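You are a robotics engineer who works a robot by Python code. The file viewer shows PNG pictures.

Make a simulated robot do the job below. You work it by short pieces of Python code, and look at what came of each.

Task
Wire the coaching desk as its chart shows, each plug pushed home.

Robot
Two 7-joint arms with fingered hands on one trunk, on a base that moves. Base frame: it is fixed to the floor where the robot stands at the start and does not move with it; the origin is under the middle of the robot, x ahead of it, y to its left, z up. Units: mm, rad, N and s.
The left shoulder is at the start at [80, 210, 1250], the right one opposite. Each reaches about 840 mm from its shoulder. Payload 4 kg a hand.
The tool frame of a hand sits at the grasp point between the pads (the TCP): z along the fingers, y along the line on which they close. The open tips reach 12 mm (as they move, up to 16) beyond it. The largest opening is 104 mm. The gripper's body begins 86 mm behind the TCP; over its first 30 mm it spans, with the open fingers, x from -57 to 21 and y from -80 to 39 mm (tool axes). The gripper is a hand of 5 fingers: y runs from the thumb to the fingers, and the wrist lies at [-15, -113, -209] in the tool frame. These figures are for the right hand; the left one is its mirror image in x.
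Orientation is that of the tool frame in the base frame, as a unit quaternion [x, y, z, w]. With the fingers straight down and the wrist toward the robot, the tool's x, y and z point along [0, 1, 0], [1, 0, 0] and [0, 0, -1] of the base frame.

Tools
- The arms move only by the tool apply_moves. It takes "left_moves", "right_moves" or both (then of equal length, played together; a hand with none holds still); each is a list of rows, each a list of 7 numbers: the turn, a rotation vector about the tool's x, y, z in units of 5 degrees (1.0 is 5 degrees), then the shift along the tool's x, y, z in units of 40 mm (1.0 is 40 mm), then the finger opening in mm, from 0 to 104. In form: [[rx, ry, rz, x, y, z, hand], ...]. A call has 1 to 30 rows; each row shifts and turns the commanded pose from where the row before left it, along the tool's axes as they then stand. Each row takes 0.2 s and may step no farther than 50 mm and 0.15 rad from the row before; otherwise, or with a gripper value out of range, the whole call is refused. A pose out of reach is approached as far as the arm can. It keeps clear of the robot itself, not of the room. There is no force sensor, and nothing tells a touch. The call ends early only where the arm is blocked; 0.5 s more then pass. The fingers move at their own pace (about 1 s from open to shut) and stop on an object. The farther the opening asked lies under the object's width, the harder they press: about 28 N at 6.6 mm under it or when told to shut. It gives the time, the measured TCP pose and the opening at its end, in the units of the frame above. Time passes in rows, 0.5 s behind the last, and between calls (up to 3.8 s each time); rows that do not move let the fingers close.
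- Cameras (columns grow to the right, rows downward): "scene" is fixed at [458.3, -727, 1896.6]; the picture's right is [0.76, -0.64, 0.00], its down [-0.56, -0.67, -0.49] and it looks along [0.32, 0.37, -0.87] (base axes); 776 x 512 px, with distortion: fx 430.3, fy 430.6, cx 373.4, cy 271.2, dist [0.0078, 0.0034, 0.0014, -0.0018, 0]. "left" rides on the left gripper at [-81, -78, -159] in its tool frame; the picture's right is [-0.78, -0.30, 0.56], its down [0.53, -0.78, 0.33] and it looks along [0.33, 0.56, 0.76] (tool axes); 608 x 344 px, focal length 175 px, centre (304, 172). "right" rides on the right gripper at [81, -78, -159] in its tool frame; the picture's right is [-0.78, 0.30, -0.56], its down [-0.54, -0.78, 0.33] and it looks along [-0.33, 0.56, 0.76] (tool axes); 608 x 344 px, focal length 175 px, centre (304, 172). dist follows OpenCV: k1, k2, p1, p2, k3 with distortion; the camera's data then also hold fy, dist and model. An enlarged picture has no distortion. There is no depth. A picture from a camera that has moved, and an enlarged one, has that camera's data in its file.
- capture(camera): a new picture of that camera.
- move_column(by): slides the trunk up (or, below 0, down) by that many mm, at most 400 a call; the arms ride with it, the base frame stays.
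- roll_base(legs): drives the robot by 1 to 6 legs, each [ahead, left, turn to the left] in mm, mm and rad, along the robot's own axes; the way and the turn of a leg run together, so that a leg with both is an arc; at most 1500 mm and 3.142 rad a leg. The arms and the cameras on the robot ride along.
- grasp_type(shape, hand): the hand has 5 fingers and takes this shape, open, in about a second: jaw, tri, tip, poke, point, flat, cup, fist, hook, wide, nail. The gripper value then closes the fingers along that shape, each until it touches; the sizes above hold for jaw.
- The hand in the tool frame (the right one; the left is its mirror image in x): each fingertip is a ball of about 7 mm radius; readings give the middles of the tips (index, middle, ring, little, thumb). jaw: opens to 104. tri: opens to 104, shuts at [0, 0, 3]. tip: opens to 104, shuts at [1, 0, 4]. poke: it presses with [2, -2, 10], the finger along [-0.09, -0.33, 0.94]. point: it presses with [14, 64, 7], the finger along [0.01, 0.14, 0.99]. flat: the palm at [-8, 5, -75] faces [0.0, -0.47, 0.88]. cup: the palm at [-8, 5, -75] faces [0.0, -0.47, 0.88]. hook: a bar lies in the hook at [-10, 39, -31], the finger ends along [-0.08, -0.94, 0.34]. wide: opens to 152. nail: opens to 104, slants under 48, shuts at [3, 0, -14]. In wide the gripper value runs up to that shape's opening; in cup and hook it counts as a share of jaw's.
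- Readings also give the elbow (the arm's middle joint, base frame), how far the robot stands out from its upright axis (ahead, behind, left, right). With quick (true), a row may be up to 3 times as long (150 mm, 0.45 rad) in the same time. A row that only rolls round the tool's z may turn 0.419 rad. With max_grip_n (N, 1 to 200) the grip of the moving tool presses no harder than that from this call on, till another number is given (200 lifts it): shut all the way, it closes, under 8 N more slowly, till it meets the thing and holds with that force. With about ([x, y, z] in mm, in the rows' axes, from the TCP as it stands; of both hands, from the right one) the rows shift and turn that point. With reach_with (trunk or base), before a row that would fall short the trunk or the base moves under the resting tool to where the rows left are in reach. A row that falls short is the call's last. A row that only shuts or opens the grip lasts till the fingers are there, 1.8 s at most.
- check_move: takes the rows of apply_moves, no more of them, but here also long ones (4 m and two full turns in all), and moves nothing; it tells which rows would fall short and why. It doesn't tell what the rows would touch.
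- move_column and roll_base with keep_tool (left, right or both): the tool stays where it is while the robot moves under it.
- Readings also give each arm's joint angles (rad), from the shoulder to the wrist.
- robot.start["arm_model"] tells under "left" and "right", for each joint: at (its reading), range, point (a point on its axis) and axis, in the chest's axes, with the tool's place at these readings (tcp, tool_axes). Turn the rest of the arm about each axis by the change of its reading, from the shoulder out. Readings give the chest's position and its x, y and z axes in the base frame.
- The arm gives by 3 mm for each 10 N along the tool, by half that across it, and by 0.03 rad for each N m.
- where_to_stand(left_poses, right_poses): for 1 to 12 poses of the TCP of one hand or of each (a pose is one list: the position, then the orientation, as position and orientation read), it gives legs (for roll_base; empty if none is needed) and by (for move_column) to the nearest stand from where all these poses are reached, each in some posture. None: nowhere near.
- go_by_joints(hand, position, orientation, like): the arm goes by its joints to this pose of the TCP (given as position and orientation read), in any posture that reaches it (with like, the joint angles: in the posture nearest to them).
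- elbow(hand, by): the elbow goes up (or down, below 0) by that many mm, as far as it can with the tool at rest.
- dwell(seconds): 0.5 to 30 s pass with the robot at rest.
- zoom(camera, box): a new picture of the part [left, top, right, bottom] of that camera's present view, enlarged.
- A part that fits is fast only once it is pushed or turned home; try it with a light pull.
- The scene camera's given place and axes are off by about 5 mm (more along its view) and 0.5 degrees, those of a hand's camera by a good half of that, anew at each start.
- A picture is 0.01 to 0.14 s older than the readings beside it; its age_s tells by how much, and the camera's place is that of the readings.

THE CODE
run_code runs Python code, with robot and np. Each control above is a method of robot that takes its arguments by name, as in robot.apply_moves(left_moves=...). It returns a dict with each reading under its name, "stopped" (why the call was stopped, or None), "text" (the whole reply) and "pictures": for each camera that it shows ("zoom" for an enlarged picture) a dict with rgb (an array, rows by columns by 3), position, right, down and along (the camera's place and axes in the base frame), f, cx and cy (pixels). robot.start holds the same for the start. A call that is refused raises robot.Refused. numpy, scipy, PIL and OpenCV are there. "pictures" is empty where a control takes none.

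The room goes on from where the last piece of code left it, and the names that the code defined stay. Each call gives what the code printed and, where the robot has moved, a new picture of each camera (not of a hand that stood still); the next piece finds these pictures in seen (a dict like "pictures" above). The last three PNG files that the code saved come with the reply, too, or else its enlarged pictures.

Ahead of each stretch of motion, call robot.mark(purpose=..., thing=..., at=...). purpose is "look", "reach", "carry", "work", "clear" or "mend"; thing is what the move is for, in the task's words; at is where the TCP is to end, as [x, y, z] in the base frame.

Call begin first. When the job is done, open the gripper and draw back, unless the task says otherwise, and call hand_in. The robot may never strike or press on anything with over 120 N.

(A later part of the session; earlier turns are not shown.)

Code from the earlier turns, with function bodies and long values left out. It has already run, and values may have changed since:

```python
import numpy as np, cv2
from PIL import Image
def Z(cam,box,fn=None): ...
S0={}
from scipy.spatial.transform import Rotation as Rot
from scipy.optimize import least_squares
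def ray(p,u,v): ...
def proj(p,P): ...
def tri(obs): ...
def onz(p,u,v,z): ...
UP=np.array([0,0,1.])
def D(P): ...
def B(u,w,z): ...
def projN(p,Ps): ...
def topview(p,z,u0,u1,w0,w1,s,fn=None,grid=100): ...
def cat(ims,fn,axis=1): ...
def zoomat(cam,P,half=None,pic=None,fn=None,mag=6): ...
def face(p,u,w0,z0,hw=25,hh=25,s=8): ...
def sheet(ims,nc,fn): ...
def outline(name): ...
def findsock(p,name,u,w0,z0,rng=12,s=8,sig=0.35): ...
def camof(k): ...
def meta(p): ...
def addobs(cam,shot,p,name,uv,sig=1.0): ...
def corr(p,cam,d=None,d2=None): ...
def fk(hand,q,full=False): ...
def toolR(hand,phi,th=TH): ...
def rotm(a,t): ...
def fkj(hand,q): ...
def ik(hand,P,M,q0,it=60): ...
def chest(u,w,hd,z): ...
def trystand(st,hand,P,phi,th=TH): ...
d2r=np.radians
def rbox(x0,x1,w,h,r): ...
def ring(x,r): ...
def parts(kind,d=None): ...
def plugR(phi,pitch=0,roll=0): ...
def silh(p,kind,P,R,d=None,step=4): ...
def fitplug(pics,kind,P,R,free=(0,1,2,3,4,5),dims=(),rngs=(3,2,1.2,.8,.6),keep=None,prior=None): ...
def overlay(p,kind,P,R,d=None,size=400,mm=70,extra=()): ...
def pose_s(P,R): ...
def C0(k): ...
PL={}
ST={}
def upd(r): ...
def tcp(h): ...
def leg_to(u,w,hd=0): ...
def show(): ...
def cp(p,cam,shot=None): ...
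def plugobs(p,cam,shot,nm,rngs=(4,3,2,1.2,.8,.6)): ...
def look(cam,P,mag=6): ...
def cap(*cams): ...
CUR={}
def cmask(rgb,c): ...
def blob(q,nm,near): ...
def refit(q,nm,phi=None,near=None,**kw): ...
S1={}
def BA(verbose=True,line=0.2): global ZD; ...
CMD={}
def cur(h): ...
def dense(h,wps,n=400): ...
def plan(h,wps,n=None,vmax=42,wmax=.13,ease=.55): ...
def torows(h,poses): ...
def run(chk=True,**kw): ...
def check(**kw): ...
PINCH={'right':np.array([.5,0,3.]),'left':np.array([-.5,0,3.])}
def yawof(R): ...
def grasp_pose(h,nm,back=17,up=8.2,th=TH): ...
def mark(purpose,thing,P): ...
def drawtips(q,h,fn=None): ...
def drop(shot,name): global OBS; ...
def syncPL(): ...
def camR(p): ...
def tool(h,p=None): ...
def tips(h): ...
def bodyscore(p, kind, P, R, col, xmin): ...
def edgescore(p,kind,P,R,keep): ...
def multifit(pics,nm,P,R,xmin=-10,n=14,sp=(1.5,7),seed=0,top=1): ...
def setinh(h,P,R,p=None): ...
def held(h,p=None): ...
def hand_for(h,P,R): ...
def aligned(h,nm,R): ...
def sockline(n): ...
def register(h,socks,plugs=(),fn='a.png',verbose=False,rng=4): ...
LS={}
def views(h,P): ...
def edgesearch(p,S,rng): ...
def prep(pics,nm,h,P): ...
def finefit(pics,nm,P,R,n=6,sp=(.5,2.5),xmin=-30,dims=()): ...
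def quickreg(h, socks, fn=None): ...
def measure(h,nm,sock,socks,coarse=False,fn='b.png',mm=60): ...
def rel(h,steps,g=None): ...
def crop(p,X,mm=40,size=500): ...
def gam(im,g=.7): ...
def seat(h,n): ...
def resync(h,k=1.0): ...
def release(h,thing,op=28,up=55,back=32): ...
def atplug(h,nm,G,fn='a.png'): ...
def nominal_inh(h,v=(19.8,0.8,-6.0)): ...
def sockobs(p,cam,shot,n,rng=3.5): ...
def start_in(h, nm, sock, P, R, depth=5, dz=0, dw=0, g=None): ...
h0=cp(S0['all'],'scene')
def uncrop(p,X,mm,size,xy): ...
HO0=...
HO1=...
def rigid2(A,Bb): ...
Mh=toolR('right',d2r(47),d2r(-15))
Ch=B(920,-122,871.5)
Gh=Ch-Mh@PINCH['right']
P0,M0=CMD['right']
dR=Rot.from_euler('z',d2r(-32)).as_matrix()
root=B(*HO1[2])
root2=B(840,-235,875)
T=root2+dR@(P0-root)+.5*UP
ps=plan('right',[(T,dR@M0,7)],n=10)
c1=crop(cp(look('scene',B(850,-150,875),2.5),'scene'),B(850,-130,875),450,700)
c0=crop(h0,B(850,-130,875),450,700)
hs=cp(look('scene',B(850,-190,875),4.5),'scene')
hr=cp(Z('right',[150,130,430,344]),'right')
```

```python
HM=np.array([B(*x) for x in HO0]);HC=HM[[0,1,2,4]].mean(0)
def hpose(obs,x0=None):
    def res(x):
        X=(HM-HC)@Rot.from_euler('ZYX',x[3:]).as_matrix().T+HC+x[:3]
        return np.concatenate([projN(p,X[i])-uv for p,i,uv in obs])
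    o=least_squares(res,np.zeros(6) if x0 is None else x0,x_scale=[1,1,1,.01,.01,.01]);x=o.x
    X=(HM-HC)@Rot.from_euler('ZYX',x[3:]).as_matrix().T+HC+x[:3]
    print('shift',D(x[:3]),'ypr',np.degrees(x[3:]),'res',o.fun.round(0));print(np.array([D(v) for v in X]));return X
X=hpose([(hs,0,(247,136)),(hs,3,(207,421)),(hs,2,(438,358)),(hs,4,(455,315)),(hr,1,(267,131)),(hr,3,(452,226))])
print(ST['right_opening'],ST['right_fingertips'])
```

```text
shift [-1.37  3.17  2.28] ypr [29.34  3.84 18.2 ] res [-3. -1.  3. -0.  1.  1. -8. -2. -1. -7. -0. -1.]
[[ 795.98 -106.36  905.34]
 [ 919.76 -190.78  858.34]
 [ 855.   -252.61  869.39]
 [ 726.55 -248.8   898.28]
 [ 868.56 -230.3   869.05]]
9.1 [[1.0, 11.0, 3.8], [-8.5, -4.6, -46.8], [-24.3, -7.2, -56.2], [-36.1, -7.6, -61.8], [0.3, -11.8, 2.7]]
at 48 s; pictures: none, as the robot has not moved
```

```python
P0,M0=CMD['right']
T=P0+B(10,22,0);M=Rot.from_euler('z',d2r(-14)).as_matrix()@M0
ps=plan('right',[(T,M,3)],n=7)
mark('mend','orange headset',T)
r=run(right=ps);cap('right','scene');show()
hs=cp(look('scene',B(870,-170,875),4),'scene');Image.fromarray(hs['rgb']).save('a.png')
hr=cp(Z('right',[150,130,430,344]),'right');Image.fromarray(hr['rgb']).save('b.png')
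```

```text
right rows 7 err [ 0.17 -2.56 -0.03] [-0.1   0.24  0.19] open 3.1
t 49.4 robot [418.22 249.52] 0.3 chest z 1249.3
left [ 997.95  354.23 1100.8 ] open 103.6 q [-0.339, 0.962, 0.133, 1.536, -0.255, -1.841, 0.077] elbow [ 717.99  387.12 1062.1 ] tips [-5.3, 57.8, 2.9] [-0.2, -59.9, 2.3]
right [ 904.99 -195.18  875.  ] open 3.1 q [0.564, 0.716, -0.525, 1.112, -0.363, -1.852, 1.213] elbow [ 647.45  -63.78 1011.4 ] tips [1.9, 7.0, 4.4] [-0.7, -6.0, 1.9]
at 49 s; pictures: scene, right, a.png, b.png
```

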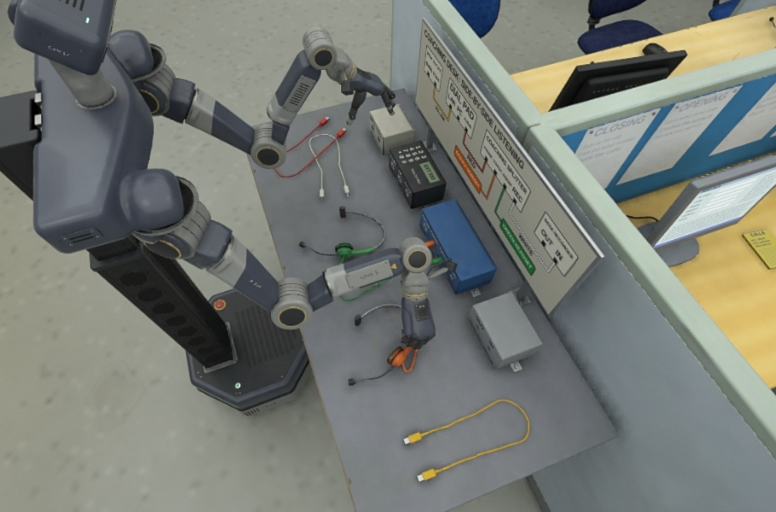

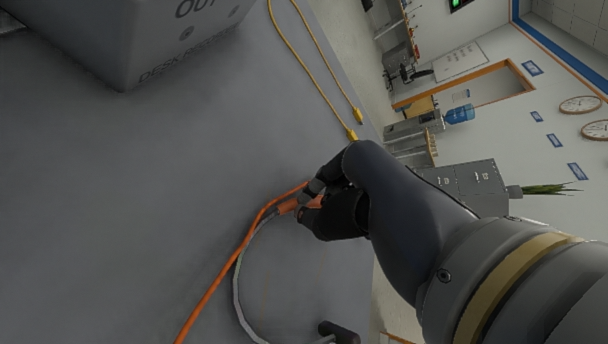

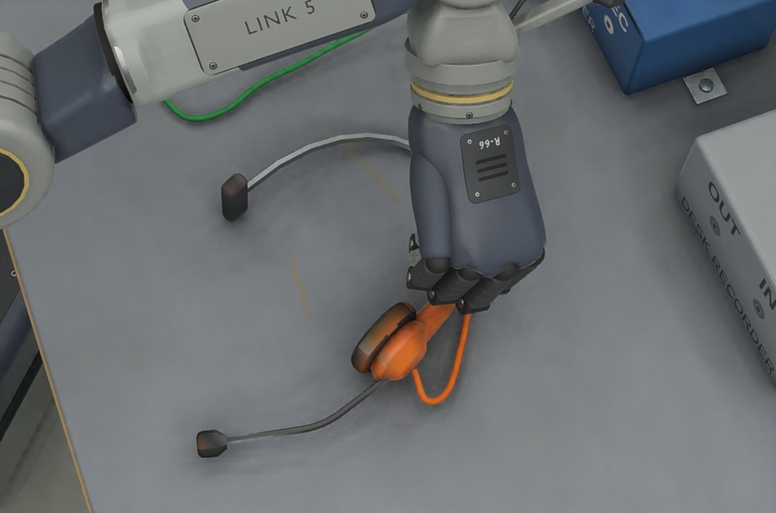

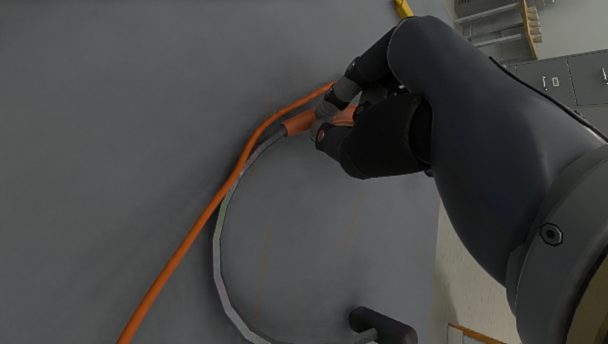

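```python
X=hpose([(hs,0,(234,197)),(hs,3,(211,443)),(hs,2,(415,370)),(hs,4,(421,331)),(hr,1,(285,129)),(hr,0,(384,328))])
print(np.array([D(v) for v in X])-HO0)
topview(cp(look('scene',B(850,-150,855),2.2),'scene'),872,660,1080,-420,120,2,'c.png',grid=50);
```

```text
shift [ 0.85 12.6  -3.6 ] ypr [31.24  2.67  6.37] res [-4. -0.  2. -0.  1.  1. -1. -0. -0. -3. -1.  2.]
[[ 790.99  -97.77  877.58]
 [ 923.87 -180.03  862.38]
 [ 860.35 -243.68  869.67]
 [ 728.78 -243.67  875.93]
 [ 872.99 -220.84  868.96]]
[[-54.51 -11.69   7.58]
 [  6.56  45.66 -10.62]
 [ 30.69   3.3   -5.33]
 [ 11.67 -64.53   9.93]
 [ 20.68  13.14  -6.04]]
at 49 s; pictures: c.png
```

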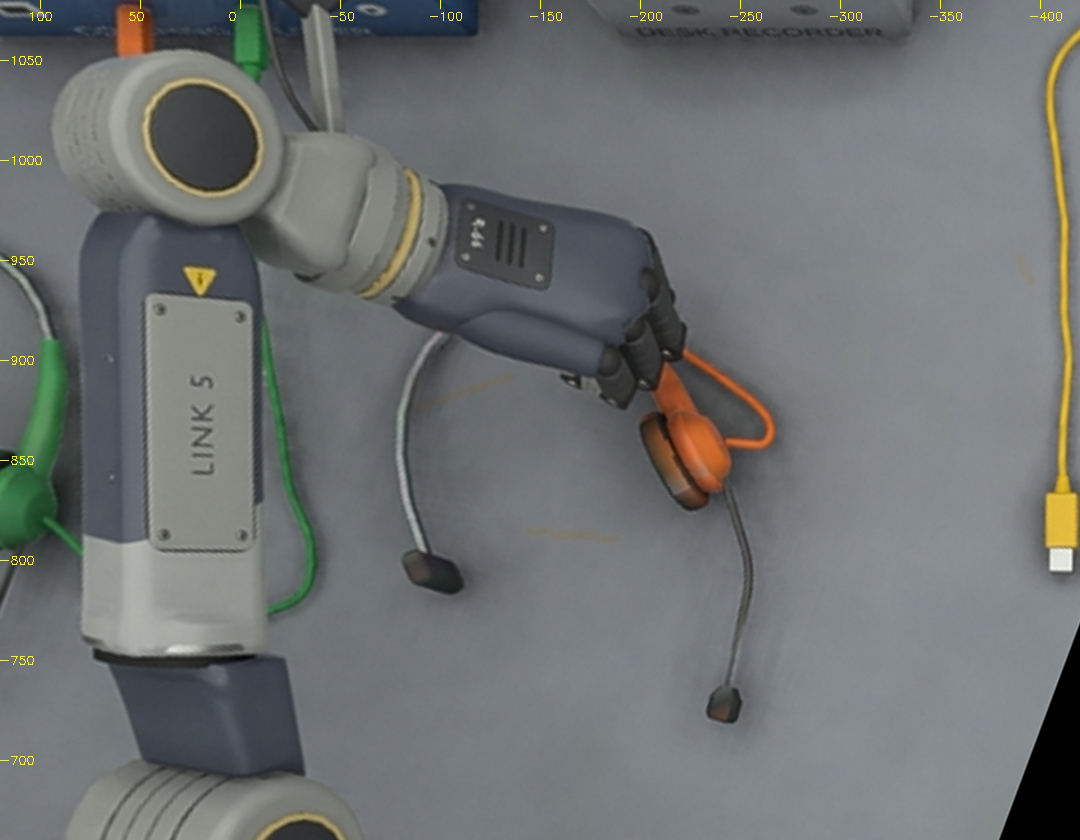

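```python
P0,M0=CMD['right']
Mp=toolR('right',d2r(25),d2r(0));Tp=B(793,-98,925)
ps=plan('right',[(P0+B(0,0,22),M0,20),(P0+B(-25,25,52),M0,32),(Tp,Mp,36)])
mark('mend','orange headset',Tp-45*UP);check(right=ps)
r=run(right=ps);cap('right','scene');show()
hs=cp(look('scene',B(850,-170,875),4),'scene');Image.fromarray(hs['rgb']).save('a.png')
hr=cp(look('right',B(820,-120,870),3),'right');Image.fromarray(hr['rgb']).save('b.png')
```

```text
every row is in reach
right fingertips at the last pose, as now bent (base frame): [[712.0, -372.0, 921.0], [701.0, -362.0, 976.0], [685.0, -361.0, 984.0], [674.0, -360.0, 990.0], [709.0, -360.0, 923.0]]
right rows 8 err [-2.63 -1.33  0.  ] [-0.19  0.17 -0.09] open 32.8
t 51.4 robot [418.22 249.52] 0.3 chest z 1250.4
left [ 998.1   354.39 1100.8 ] open 103.6 q [-0.339, 0.96, 0.133, 1.531, -0.253, -1.838, 0.077] elbow [ 714.87  384.6  1059.9 ] tips [-5.3, 57.8, 2.9] [-0.2, -59.9, 2.3]
right [790.37 -99.33 925.  ] open 32.8 q [0.576, 0.066, -0.389, 2.112, -0.501, -1.744, 0.763] elbow [494.49  36.46 949.9 ] tips [0.3, 24.2, 4.0] [0.0, -26.2, 3.5]
at 51 s; pictures: scene, right, a.png, b.png
```

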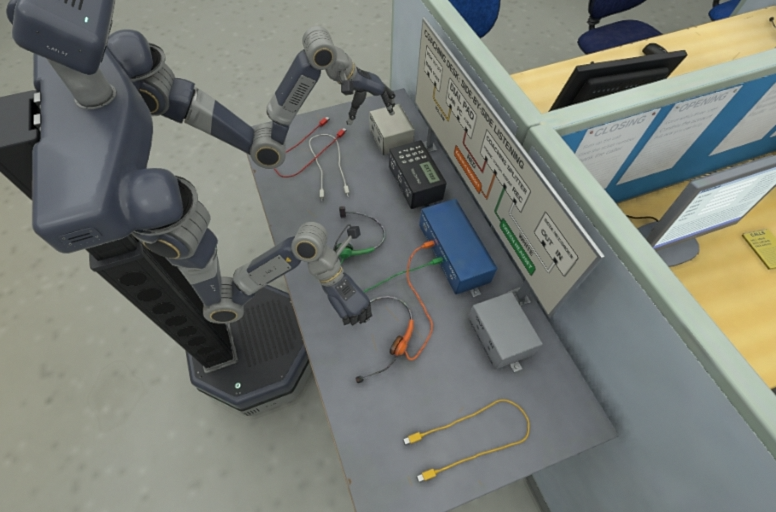

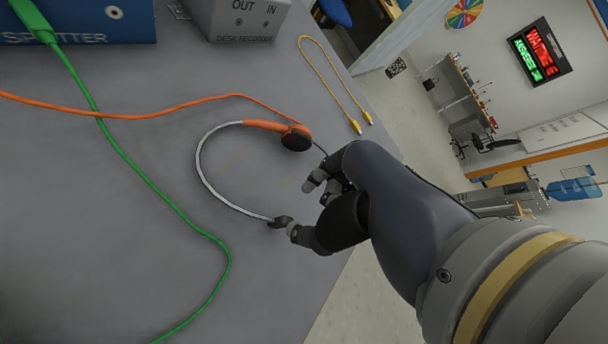

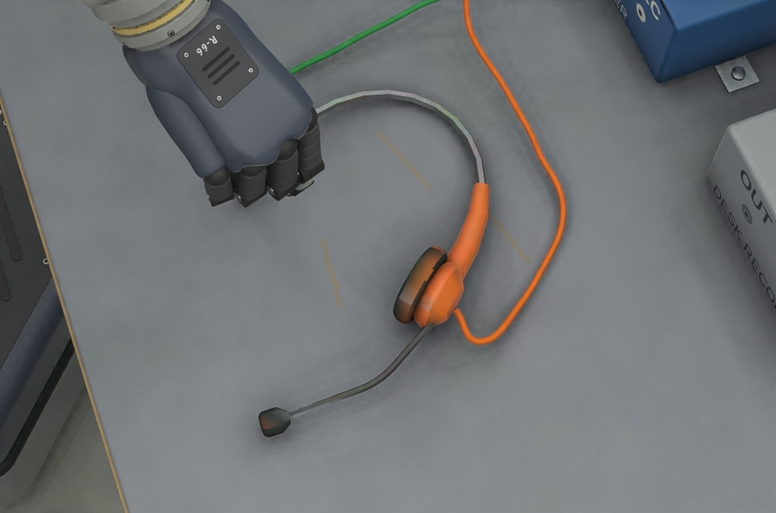

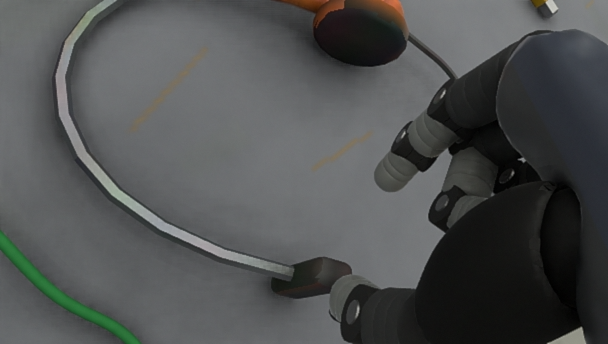

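```python
hr1=cp(Z('right',[170,80,370,250]),'right');Image.fromarray(hr1['rgb']).save('b.png')
X=hpose([(hs,3,(275,421)),(hs,2,(457,310)),(hs,4,(457,266)),(hs,1,(481,184)),(hr,0,(312,277))])
print(np.array([D(v) for v in X])-HO0)
topview(cp(look('scene',B(850,-150,855),2.2),'scene'),865,660,1080,-420,120,2,'c.png',grid=50);
```

```text
shift [ 4.99 33.09  6.81] ypr [41.95  8.23 -4.27] res [-0.  1.  2. -4. -2.  3.  5.  1.  1.  3.]
[[ 779.18  -94.13  865.3 ]
 [ 926.21 -147.99  876.95]
 [ 875.67 -221.38  891.  ]
 [ 746.74 -247.96  886.37]
 [ 883.68 -196.86  886.99]]
[[-66.32  -8.05  -4.7 ]
 [  8.91  77.7    3.95]
 [ 46.01  25.6   16.  ]
 [ 29.63 -68.82  20.37]
 [ 31.38  37.12  11.99]]
at 51 s; pictures: b.png, c.png
```

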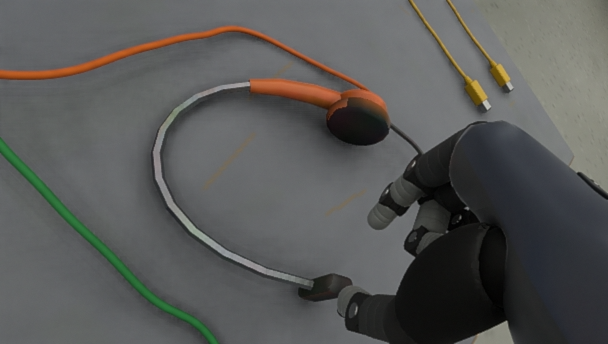

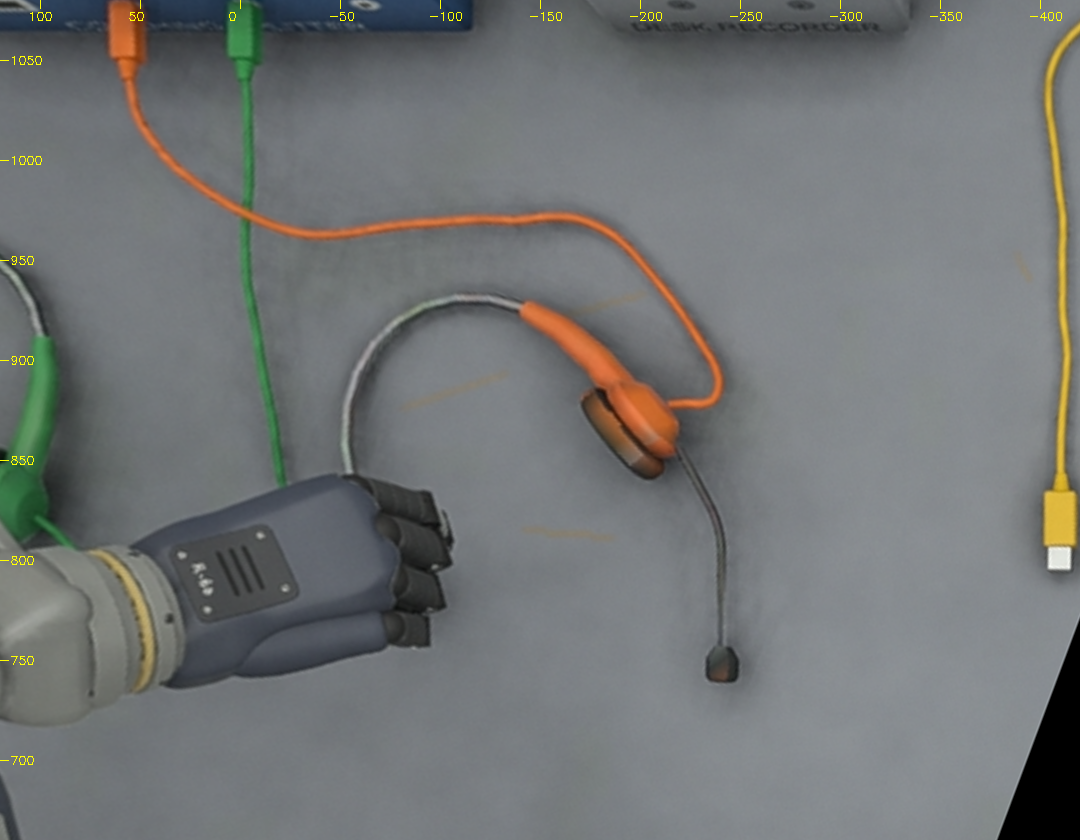

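```python
print(D(onz(hr,*(284,290),852)),D(onz(hr,*(293,272),867)),D(onz(hr,*(312,277),868)),D(onz(hr,*(336,268),886)))
print(D(tri([(hs,481,184),(hr1,251,87)])[0]),D(tri([(hs,457,266),(hr1,343,101)])[0]))
hs_=cp(look('scene',B(850,-170,875),4),'scene')
T=tips('right');print([D(t) for t in T])
im=crop(hr,B(785,-88,868),90,700)
Image.fromarray(gam(im)).save('a.png')
Image.fromarray(gam(S0['Lw']['rgb'])).save('b.png')
```

```text
[782.  -86.4 852. ] [788.41 -88.43 867.  ] [781.16 -93.64 868.  ] [781.17 -96.28 886.  ]
[ 925.43 -141.43  862.95] [ 884.37 -193.42  879.42]
[array([ 801.93, -120.21,  923.48]), array([780.36, -74.65, 923.98])]
at 51 s; pictures: a.png, b.png
```

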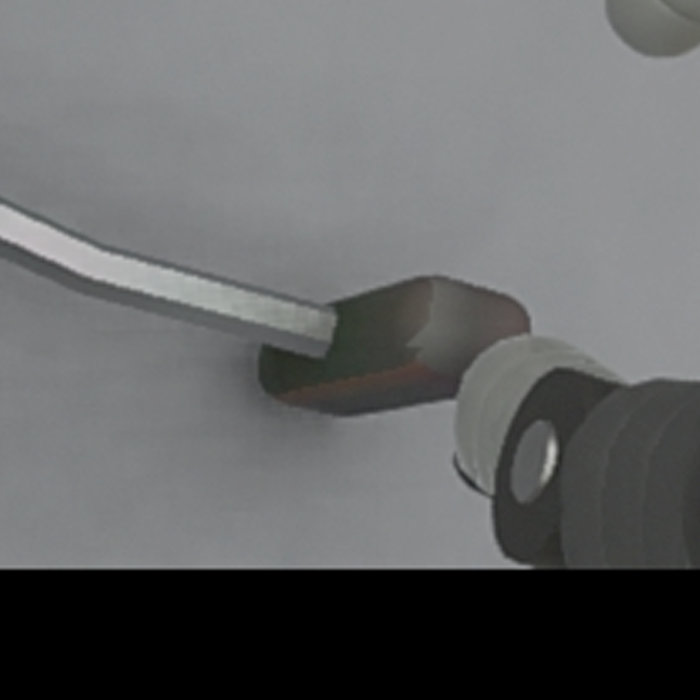

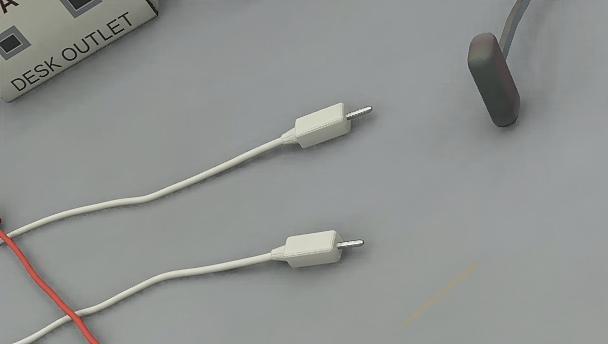

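```python
resync('right',.8)
Mp=toolR('right',d2r(32),0);Gp=B(780,-90,876)-Mp@PINCH['right']
r=run(right=plan('right',[(Gp+22*UP,Mp,36),(Gp,Mp,32)],n=5));cap('right','scene');show()
drawtips(cp(look('right',Gp,4),'right'),'right','a.png');drawtips(cp(look('scene',Gp),'scene'),'right','b.png');
```

```text
right resync [-1.98 -0.77  1.49] [-0.09  0.17 -0.01]
right rows 5 err [ 1.56 -0.41 -0.2 ] [-0.15  0.31 -0.08] open 30.2
t 52.6 robot [418.22 249.52] 0.3 chest z 1250.4
left [ 998.03  354.58 1100.7 ] open 103.6 q [-0.339, 0.96, 0.133, 1.532, -0.253, -1.838, 0.077] elbow [ 714.87  384.6  1059.9 ] tips [-5.3, 57.8, 2.9] [-0.2, -59.9, 2.3]
right [781.14 -90.68 878.8 ] open 30.2 q [0.6, -0.129, -0.349, 2.086, -0.473, -1.47, 0.684] elbow [448.03  70.89 954.5 ] tips [1.0, 23.9, 4.7] [-0.4, -23.7, 2.7]
at 53 s; pictures: scene, right, a.png, b.png
```

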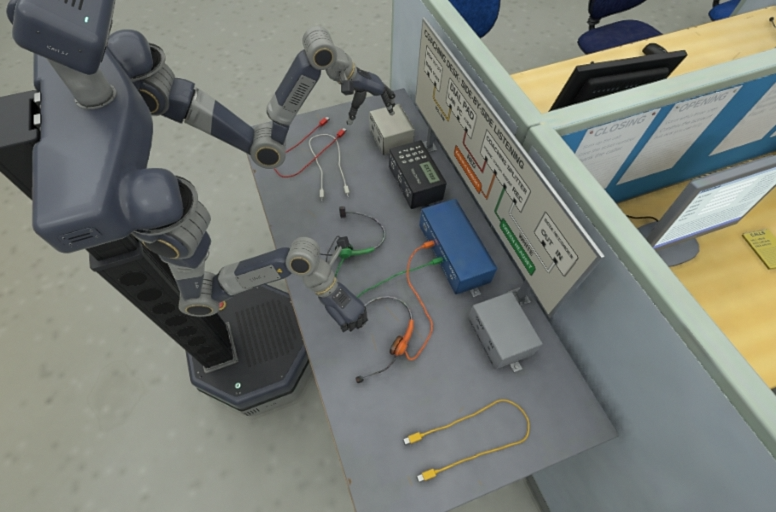

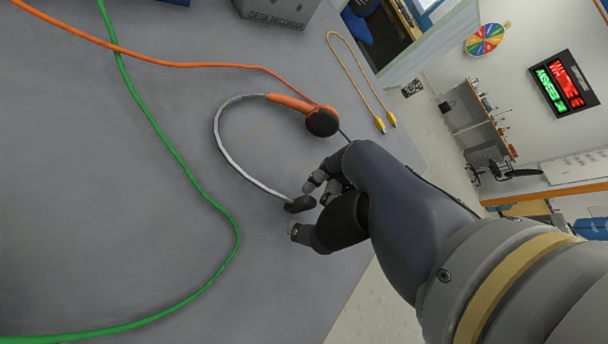

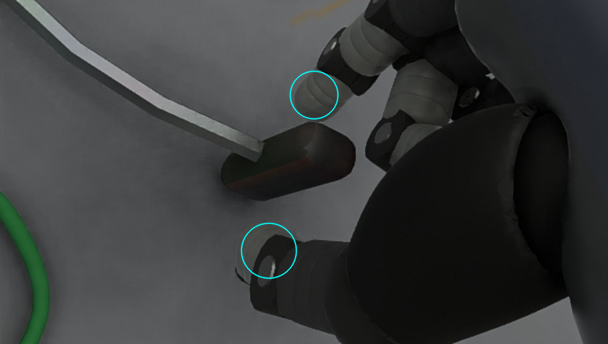

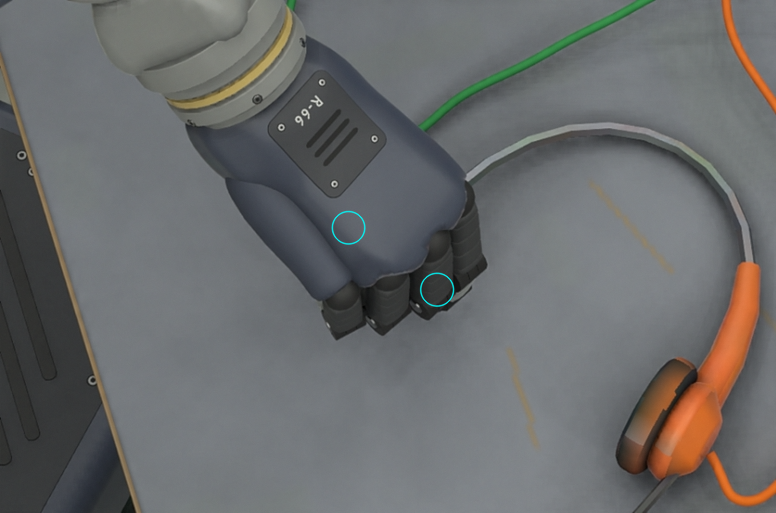

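```python
P0,M0=CMD['right']
r=run(right=[(P0,M0,22),(P0,M0,12),(P0,M0,4)])
Rz=lambda a:Rot.from_euler('z',d2r(a)).as_matrix()
ps=plan('right',[(P0+B(40,20,.5),Rz(-19)@M0,4),(P0+B(80,22,.5),Rz(-37)@M0,4)],n=10)
mark('mend','orange headset',ps[-1][0])
r=run(right=ps);cap('right','scene');show()
topview(cp(look('scene',B(850,-150,855),2.2),'scene'),865,660,1080,-420,120,2,'c.png',grid=50);
```

```text
right rows 3 err [ 1.28 -1.69  0.8 ] [ 0.    0.   -0.08] open 13.1
right rows 10 err [ 1.3  -1.11 -0.7 ] [-0.24  0.08 -0.08] open 12.8
t 56.8 robot [418.22 249.52] 0.3 chest z 1250.4
left [ 997.81  354.6  1100.8 ] open 103.6 q [-0.339, 0.96, 0.133, 1.534, -0.255, -1.84, 0.077] elbow [ 711.83  381.57 1062.9 ] tips [-5.3, 57.8, 2.9] [-0.2, -59.9, 2.3]
right [860.87 -69.38 878.8 ] open 12.8 q [0.34, 0.379, -0.438, 1.592, -0.532, -1.991, 1.52] elbow [582.13   8.79 964.5 ] tips [2.0, 8.9, 1.4] [-0.6, -12.0, 0.8]
at 57 s; pictures: scene, right, c.png
```

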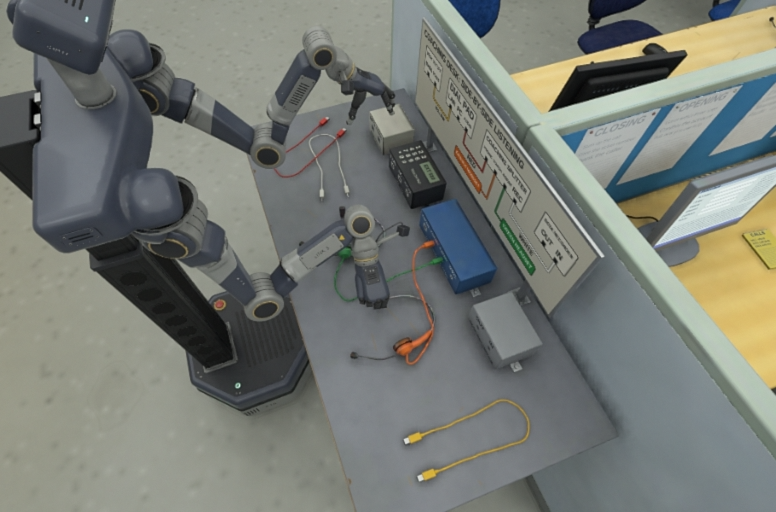

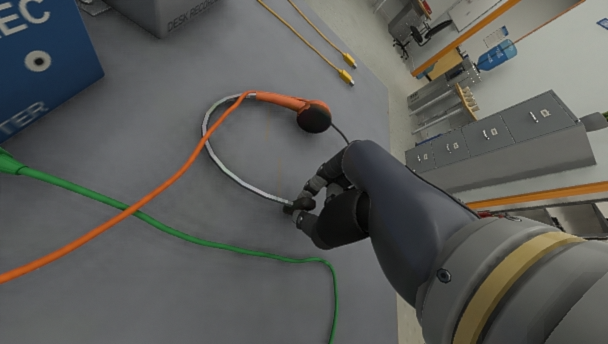

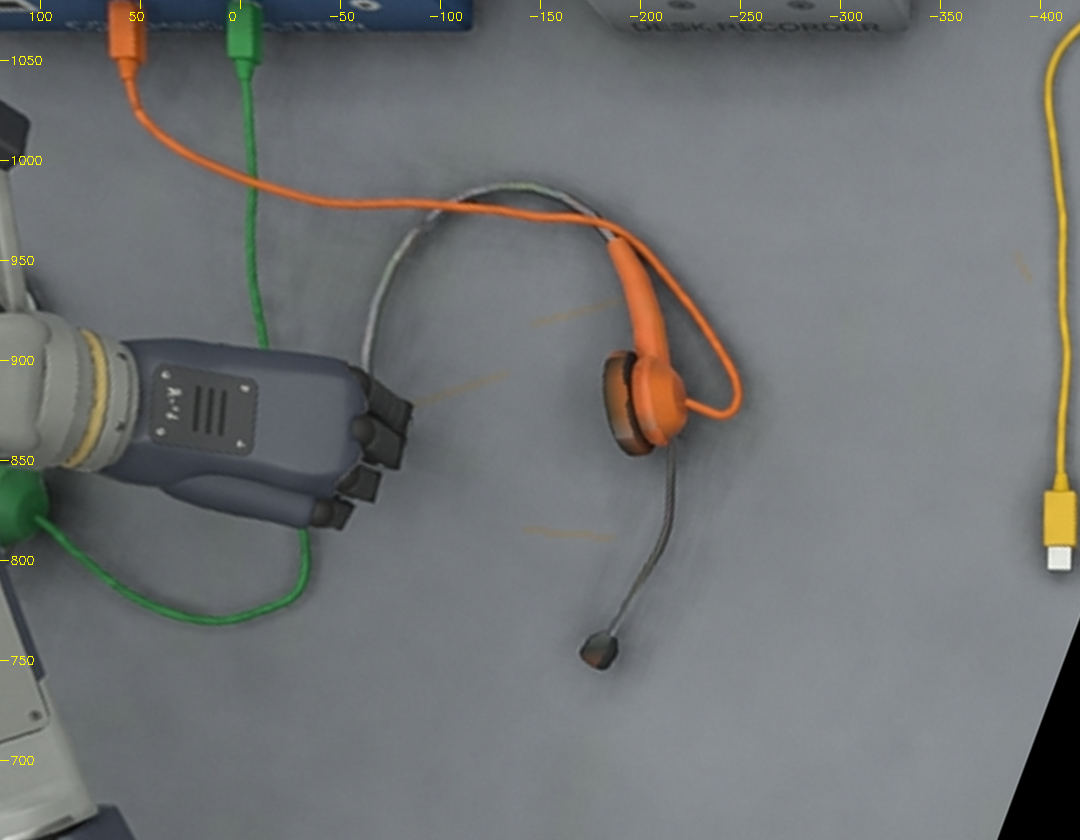

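```python
P0,M0=CMD['right']
T=P0+B(-18,3,-.5);M=Rz(-6)@M0
ps=plan('right',[(T,M,4)],n=4);mark('mend','orange headset',T);check(right=ps)
r=run(right=ps)
E=T+B(-5,15,75);mark('clear','orange headset',E)
r=run(right=[(T,M,14),(T,M,24),(T+3*UP,M,32),(T+16*UP,M,34),(T+B(-2,5,42),M,34),(E,M,34)]);cap('right','scene');show()
topview(cp(look('scene',B(850,-150,855),2.2),'scene'),870,660,1080,-420,120,2,'c.png',grid=50);
topview(h0,870,660,1080,-420,120,2,'b.png',grid=50);
```

```text
every row is in reach
right fingertips at the last pose, as now bent (base frame): [[766.0, -360.0, 876.0], [763.0, -345.0, 937.0], [750.0, -335.0, 943.0], [740.0, -327.0, 948.0], [774.0, -341.0, 877.0]]
right rows 4 err [ 1.28 -1.44  0.4 ] [-0.22 -0.13  0.14] open 12.7
right rows 6 err [ 0.26  0.31 -0.9 ] [-0.11 -0.01  0.14] open 32.4
t 60.3 robot [418.22 249.52] 0.3 chest z 1250.7
left [ 999.2   354.58 1099.8 ] open 103.6 q [-0.339, 0.962, 0.133, 1.534, -0.255, -1.841, 0.077] elbow [ 714.88  385.45 1061.4 ] tips [-5.3, 57.8, 2.9] [-0.2, -59.9, 2.3]
right [836.84 -49.96 953.1 ] open 32.4 q [-0.513, 0.518, 0.593, 1.747, -1.073, -2.021, 1.178] elbow [609.88 119.79 981.8 ] tips [0.6, 24.7, 3.9] [0.3, -24.9, 2.7]
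at 60 s; pictures: scene, right, c.png, b.png
```

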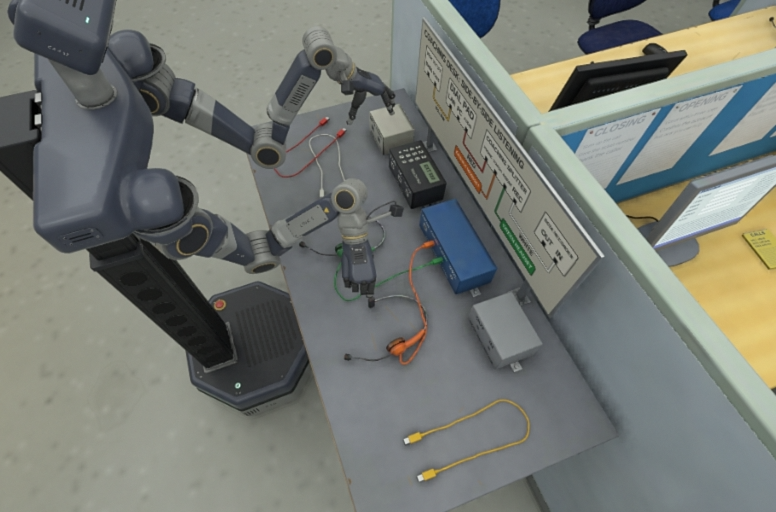

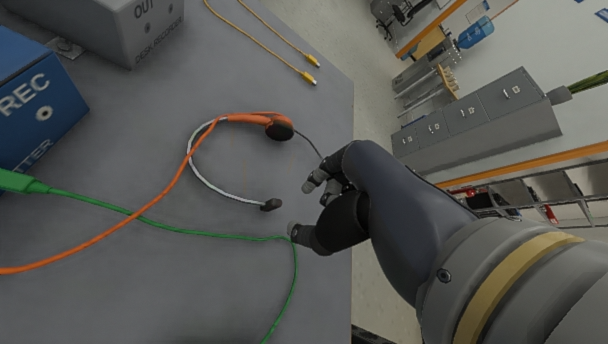

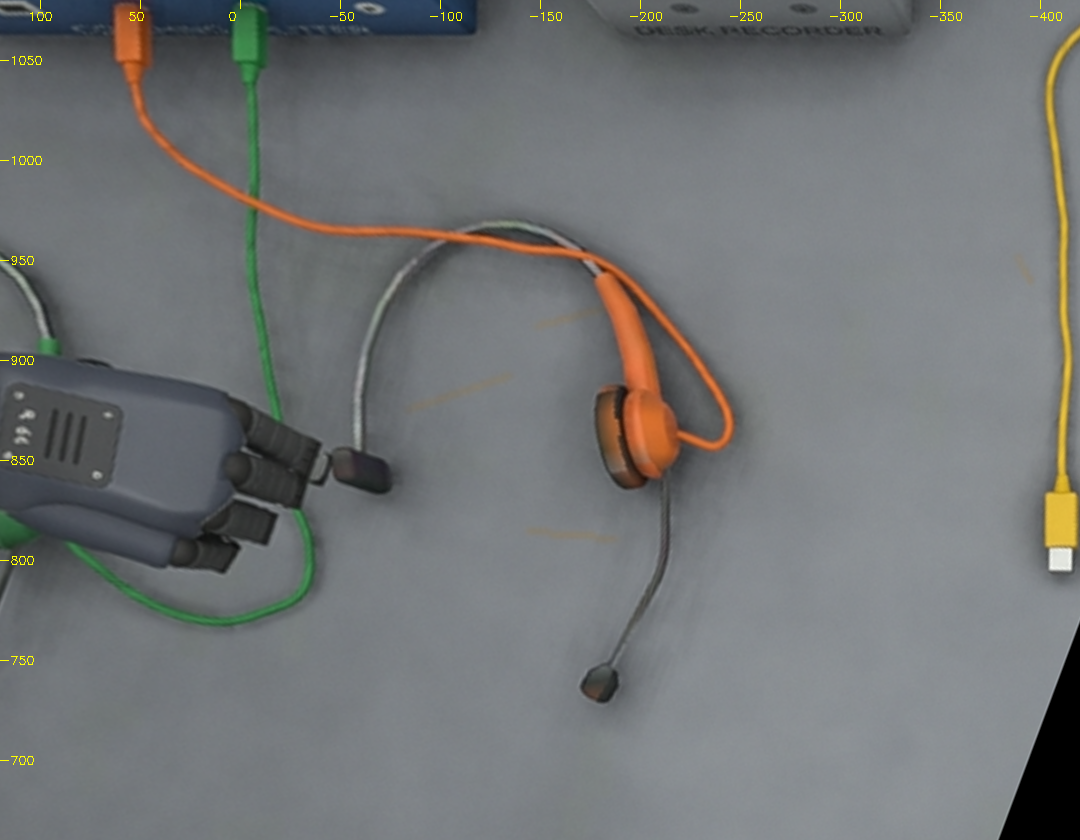

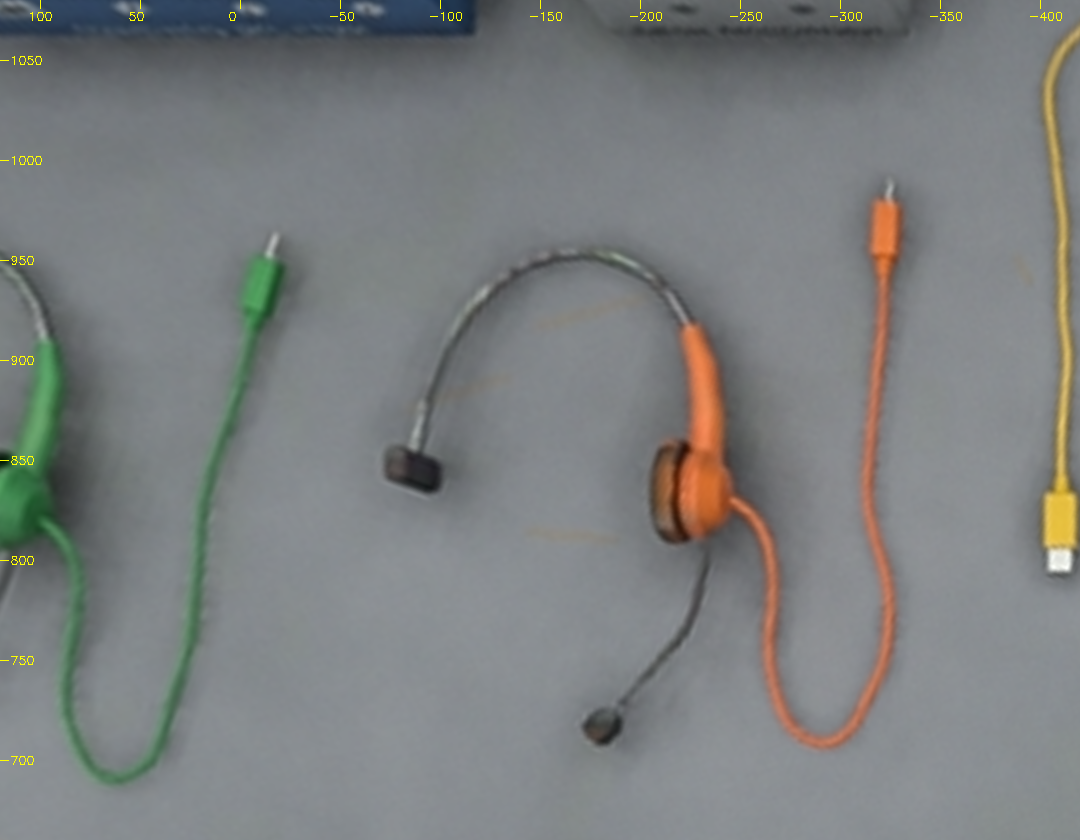

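```python
G,M=grasp_pose('right','r2',back=16.5,up=8.8)
mark('reach','red cord plug',G)
r=upd(robot.roll_base(legs=[leg_to(420,560)]));CMD.clear();show()
cap('right','left','scene')
topview(cp(look('scene',B(880,430,855),3),'scene'),853,660,1100,150,720,2,'c.png',grid=50);
```

```text
t 63.0 robot [413.37 552.61] 0.9 chest z 1248.9
left [ 997.06  658.99 1099.4 ] open 103.6 q [-0.339, 0.962, 0.133, 1.534, -0.255, -1.841, 0.077] elbow [ 712.76  686.88 1063.1 ] tips [-5.3, 57.8, 2.9] [-0.2, -59.9, 2.3]
right [838.2  252.43 953.  ] open 32.4 q [-0.511, 0.518, 0.592, 1.745, -1.073, -2.023, 1.18] elbow [608.58 421.3  980.7 ] tips [0.6, 24.7, 3.9] [0.3, -24.9, 2.7]
at 63 s; pictures: scene, right, left, c.png
```

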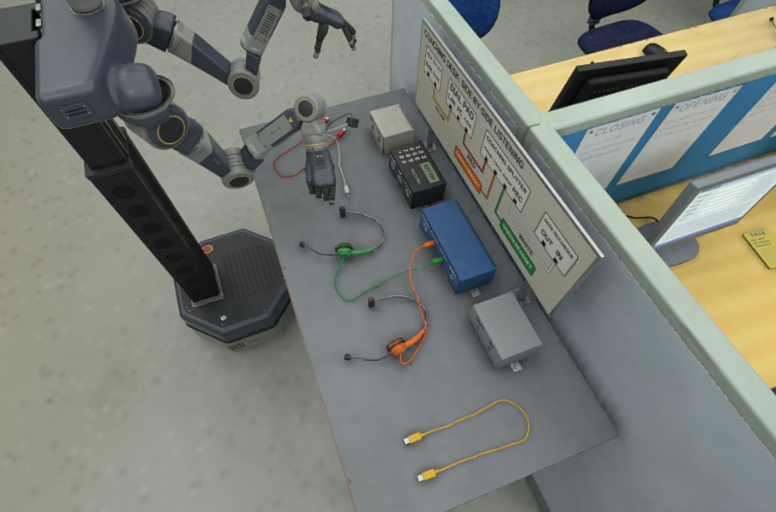

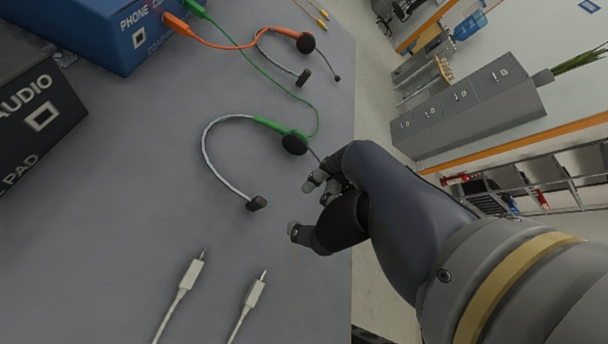

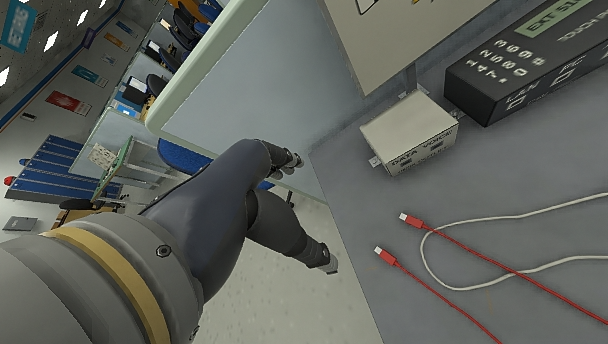

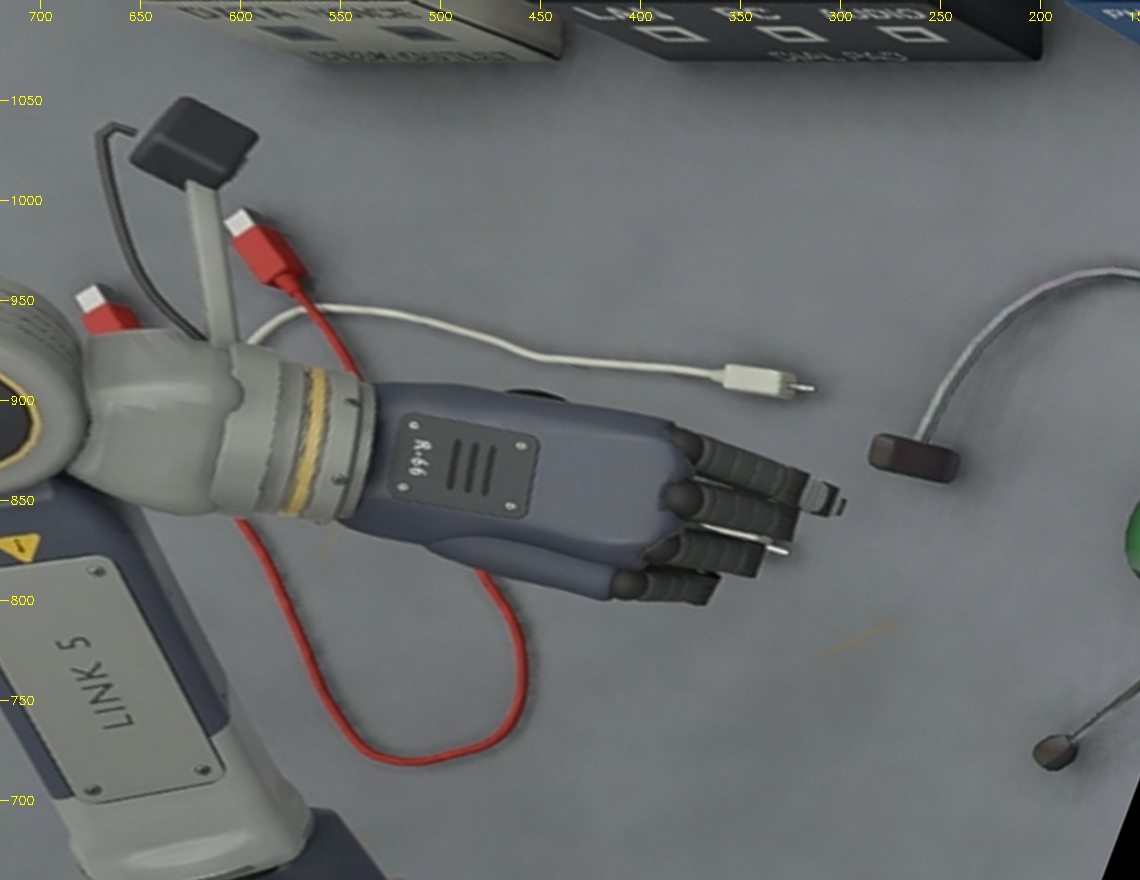

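```python
PL.pop('o',None)
register('right',['AUDIO','PHONE'],['w1','w2'],fn='a.png')
register('left',['DATA','VOICE','LAN','PC'],['r1','r2'],fn='b.png',verbose=True)
ims=[]
for nm in('r1','r2'):
    pics=[C0('red'),cp(S1['Lr'],'left','left1'),cp(look('left',PL[nm][0]),'left',LS['left'])]
    P,R,d,e=fitplug(pics,'rj',*PL[nm],free=(0,1,2,5),dims=range(6),rngs=(1.5,1.2,.8,.6))
    print(nm,pose_s(P,R),d,e);ims+=[overlay(p,'rj',P,R,d,size=400,mm=55) for p in pics]
sheet(ims,3,'c.png')
```

```text
cost 16.9 line [1068.77    1.4   888.72  848.91] [0.53 1.26 1.18 1.19]
big []
right10 [ 0.01 -0.   -0.04] [ 0.22  0.42 -0.32]
cost 20.7 line [1068.75    2.08  889.01  849.04] [0.53 1.19 1.16 1.17]
scene [ 0.38 -0.12  0.59] [ 4.81 -0.28 -1.5 ] sd [0.07 0.1  0.07] [2.01 1.58 1.5 ]
left [-0.07  0.18 -0.19] [-2.17  0.12  2.38] sd [0.09 0.08 0.08] [1.02 0.87 0.98]
right [-0.32 -0.09  0.12] [-1.34 -1.01  3.12] sd [0.05 0.06 0.07] [0.58 0.58 1.02]
left0 [-0.01  0.02 -0.05] [ 0.03 -0.1   0.25]
left1 [ 0.1   0.01 -0.01] [-0.25 -0.31 -0.2 ]
left11 [-0.11 -0.    0.02] [0.11 0.43 0.06]
right0 [ 0.05 -0.03 -0.03] [-0.18 -0.22  0.05]
right1 [-0.08  0.02 -0.01] [0.02 0.39 0.33]
right10 [ 0.   -0.01 -0.02] [ 0.15  0.45 -0.39]
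right2 [ 0.02 -0.01  0.  ] [-0.09 -1.02  0.19]
right3 [-0.05  0.02  0.09] [0.08 0.29 0.06]
right6 [ 0.01 -0.01  0.  ] [-0.05 -0.17 -0.12]
AGENT [1068.72  -16.43  889.  ] [0.52 0.45 1.16]
AUDIO [1069.21  234.88  889.05] [0.58 0.55 1.16]
COACH [1068.85   41.67  888.98] [0.53 0.46 1.16]
DATA [1069.83  532.14  889.04] [0.81 0.79 1.17]
IN [1068.14 -286.99  889.02] [0.6  0.57 1.17]
LAN [1069.49  350.99  889.03] [0.65 0.65 1.16]
OUT [1068.26 -228.77  889.01] [0.58 0.52 1.16]
PC [1069.38  292.93  889.01] [0.62 0.6  1.16]
PHONE [1068.95   99.87  889.  ] [0.54 0.48 1.16]
REC [1068.61  -74.56  889.01] [0.53 0.46 1.16]
VOICE [1069.74  474.19  889.01] [0.75 0.74 1.17]
g [940.77  -5.89 855.09] [0.48 0.44 1.18]
o [ 968.45 -321.4   855.21] [0.57 0.59 1.18]
r1 [932.   655.25 854.97] [0.91 0.95 1.22]
r2 [970.75 579.76 855.15] [0.85 0.85 1.2 ]
w1 [909.34 336.52 855.17] [0.62 0.62 1.18]
w2 [832.23 348.7  855.08] [0.64 0.64 1.18]
y1 [ 822.49 -409.64  855.31] [0.62 0.69 1.18]
y2 [ 821.47 -489.68  855.31] [0.69 0.77 1.19]
big []
left11 [-0.11 -0.    0.02] [0.11 0.43 0.06]
r1 uwz [944.2  662.91 855.02] yaw 31.6 pitch -0.0 roll 0.0 [27.3  15.73 11.74 11.26 10.63  7.51] 0.08
r2 uwz [982.32 588.36 855.51] yaw 36.8 pitch -0.0 roll 0.0 [27.34 15.59 11.91 11.23 10.92  6.33] 0.07
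at 63 s; pictures: a.png, b.png, c.png
```

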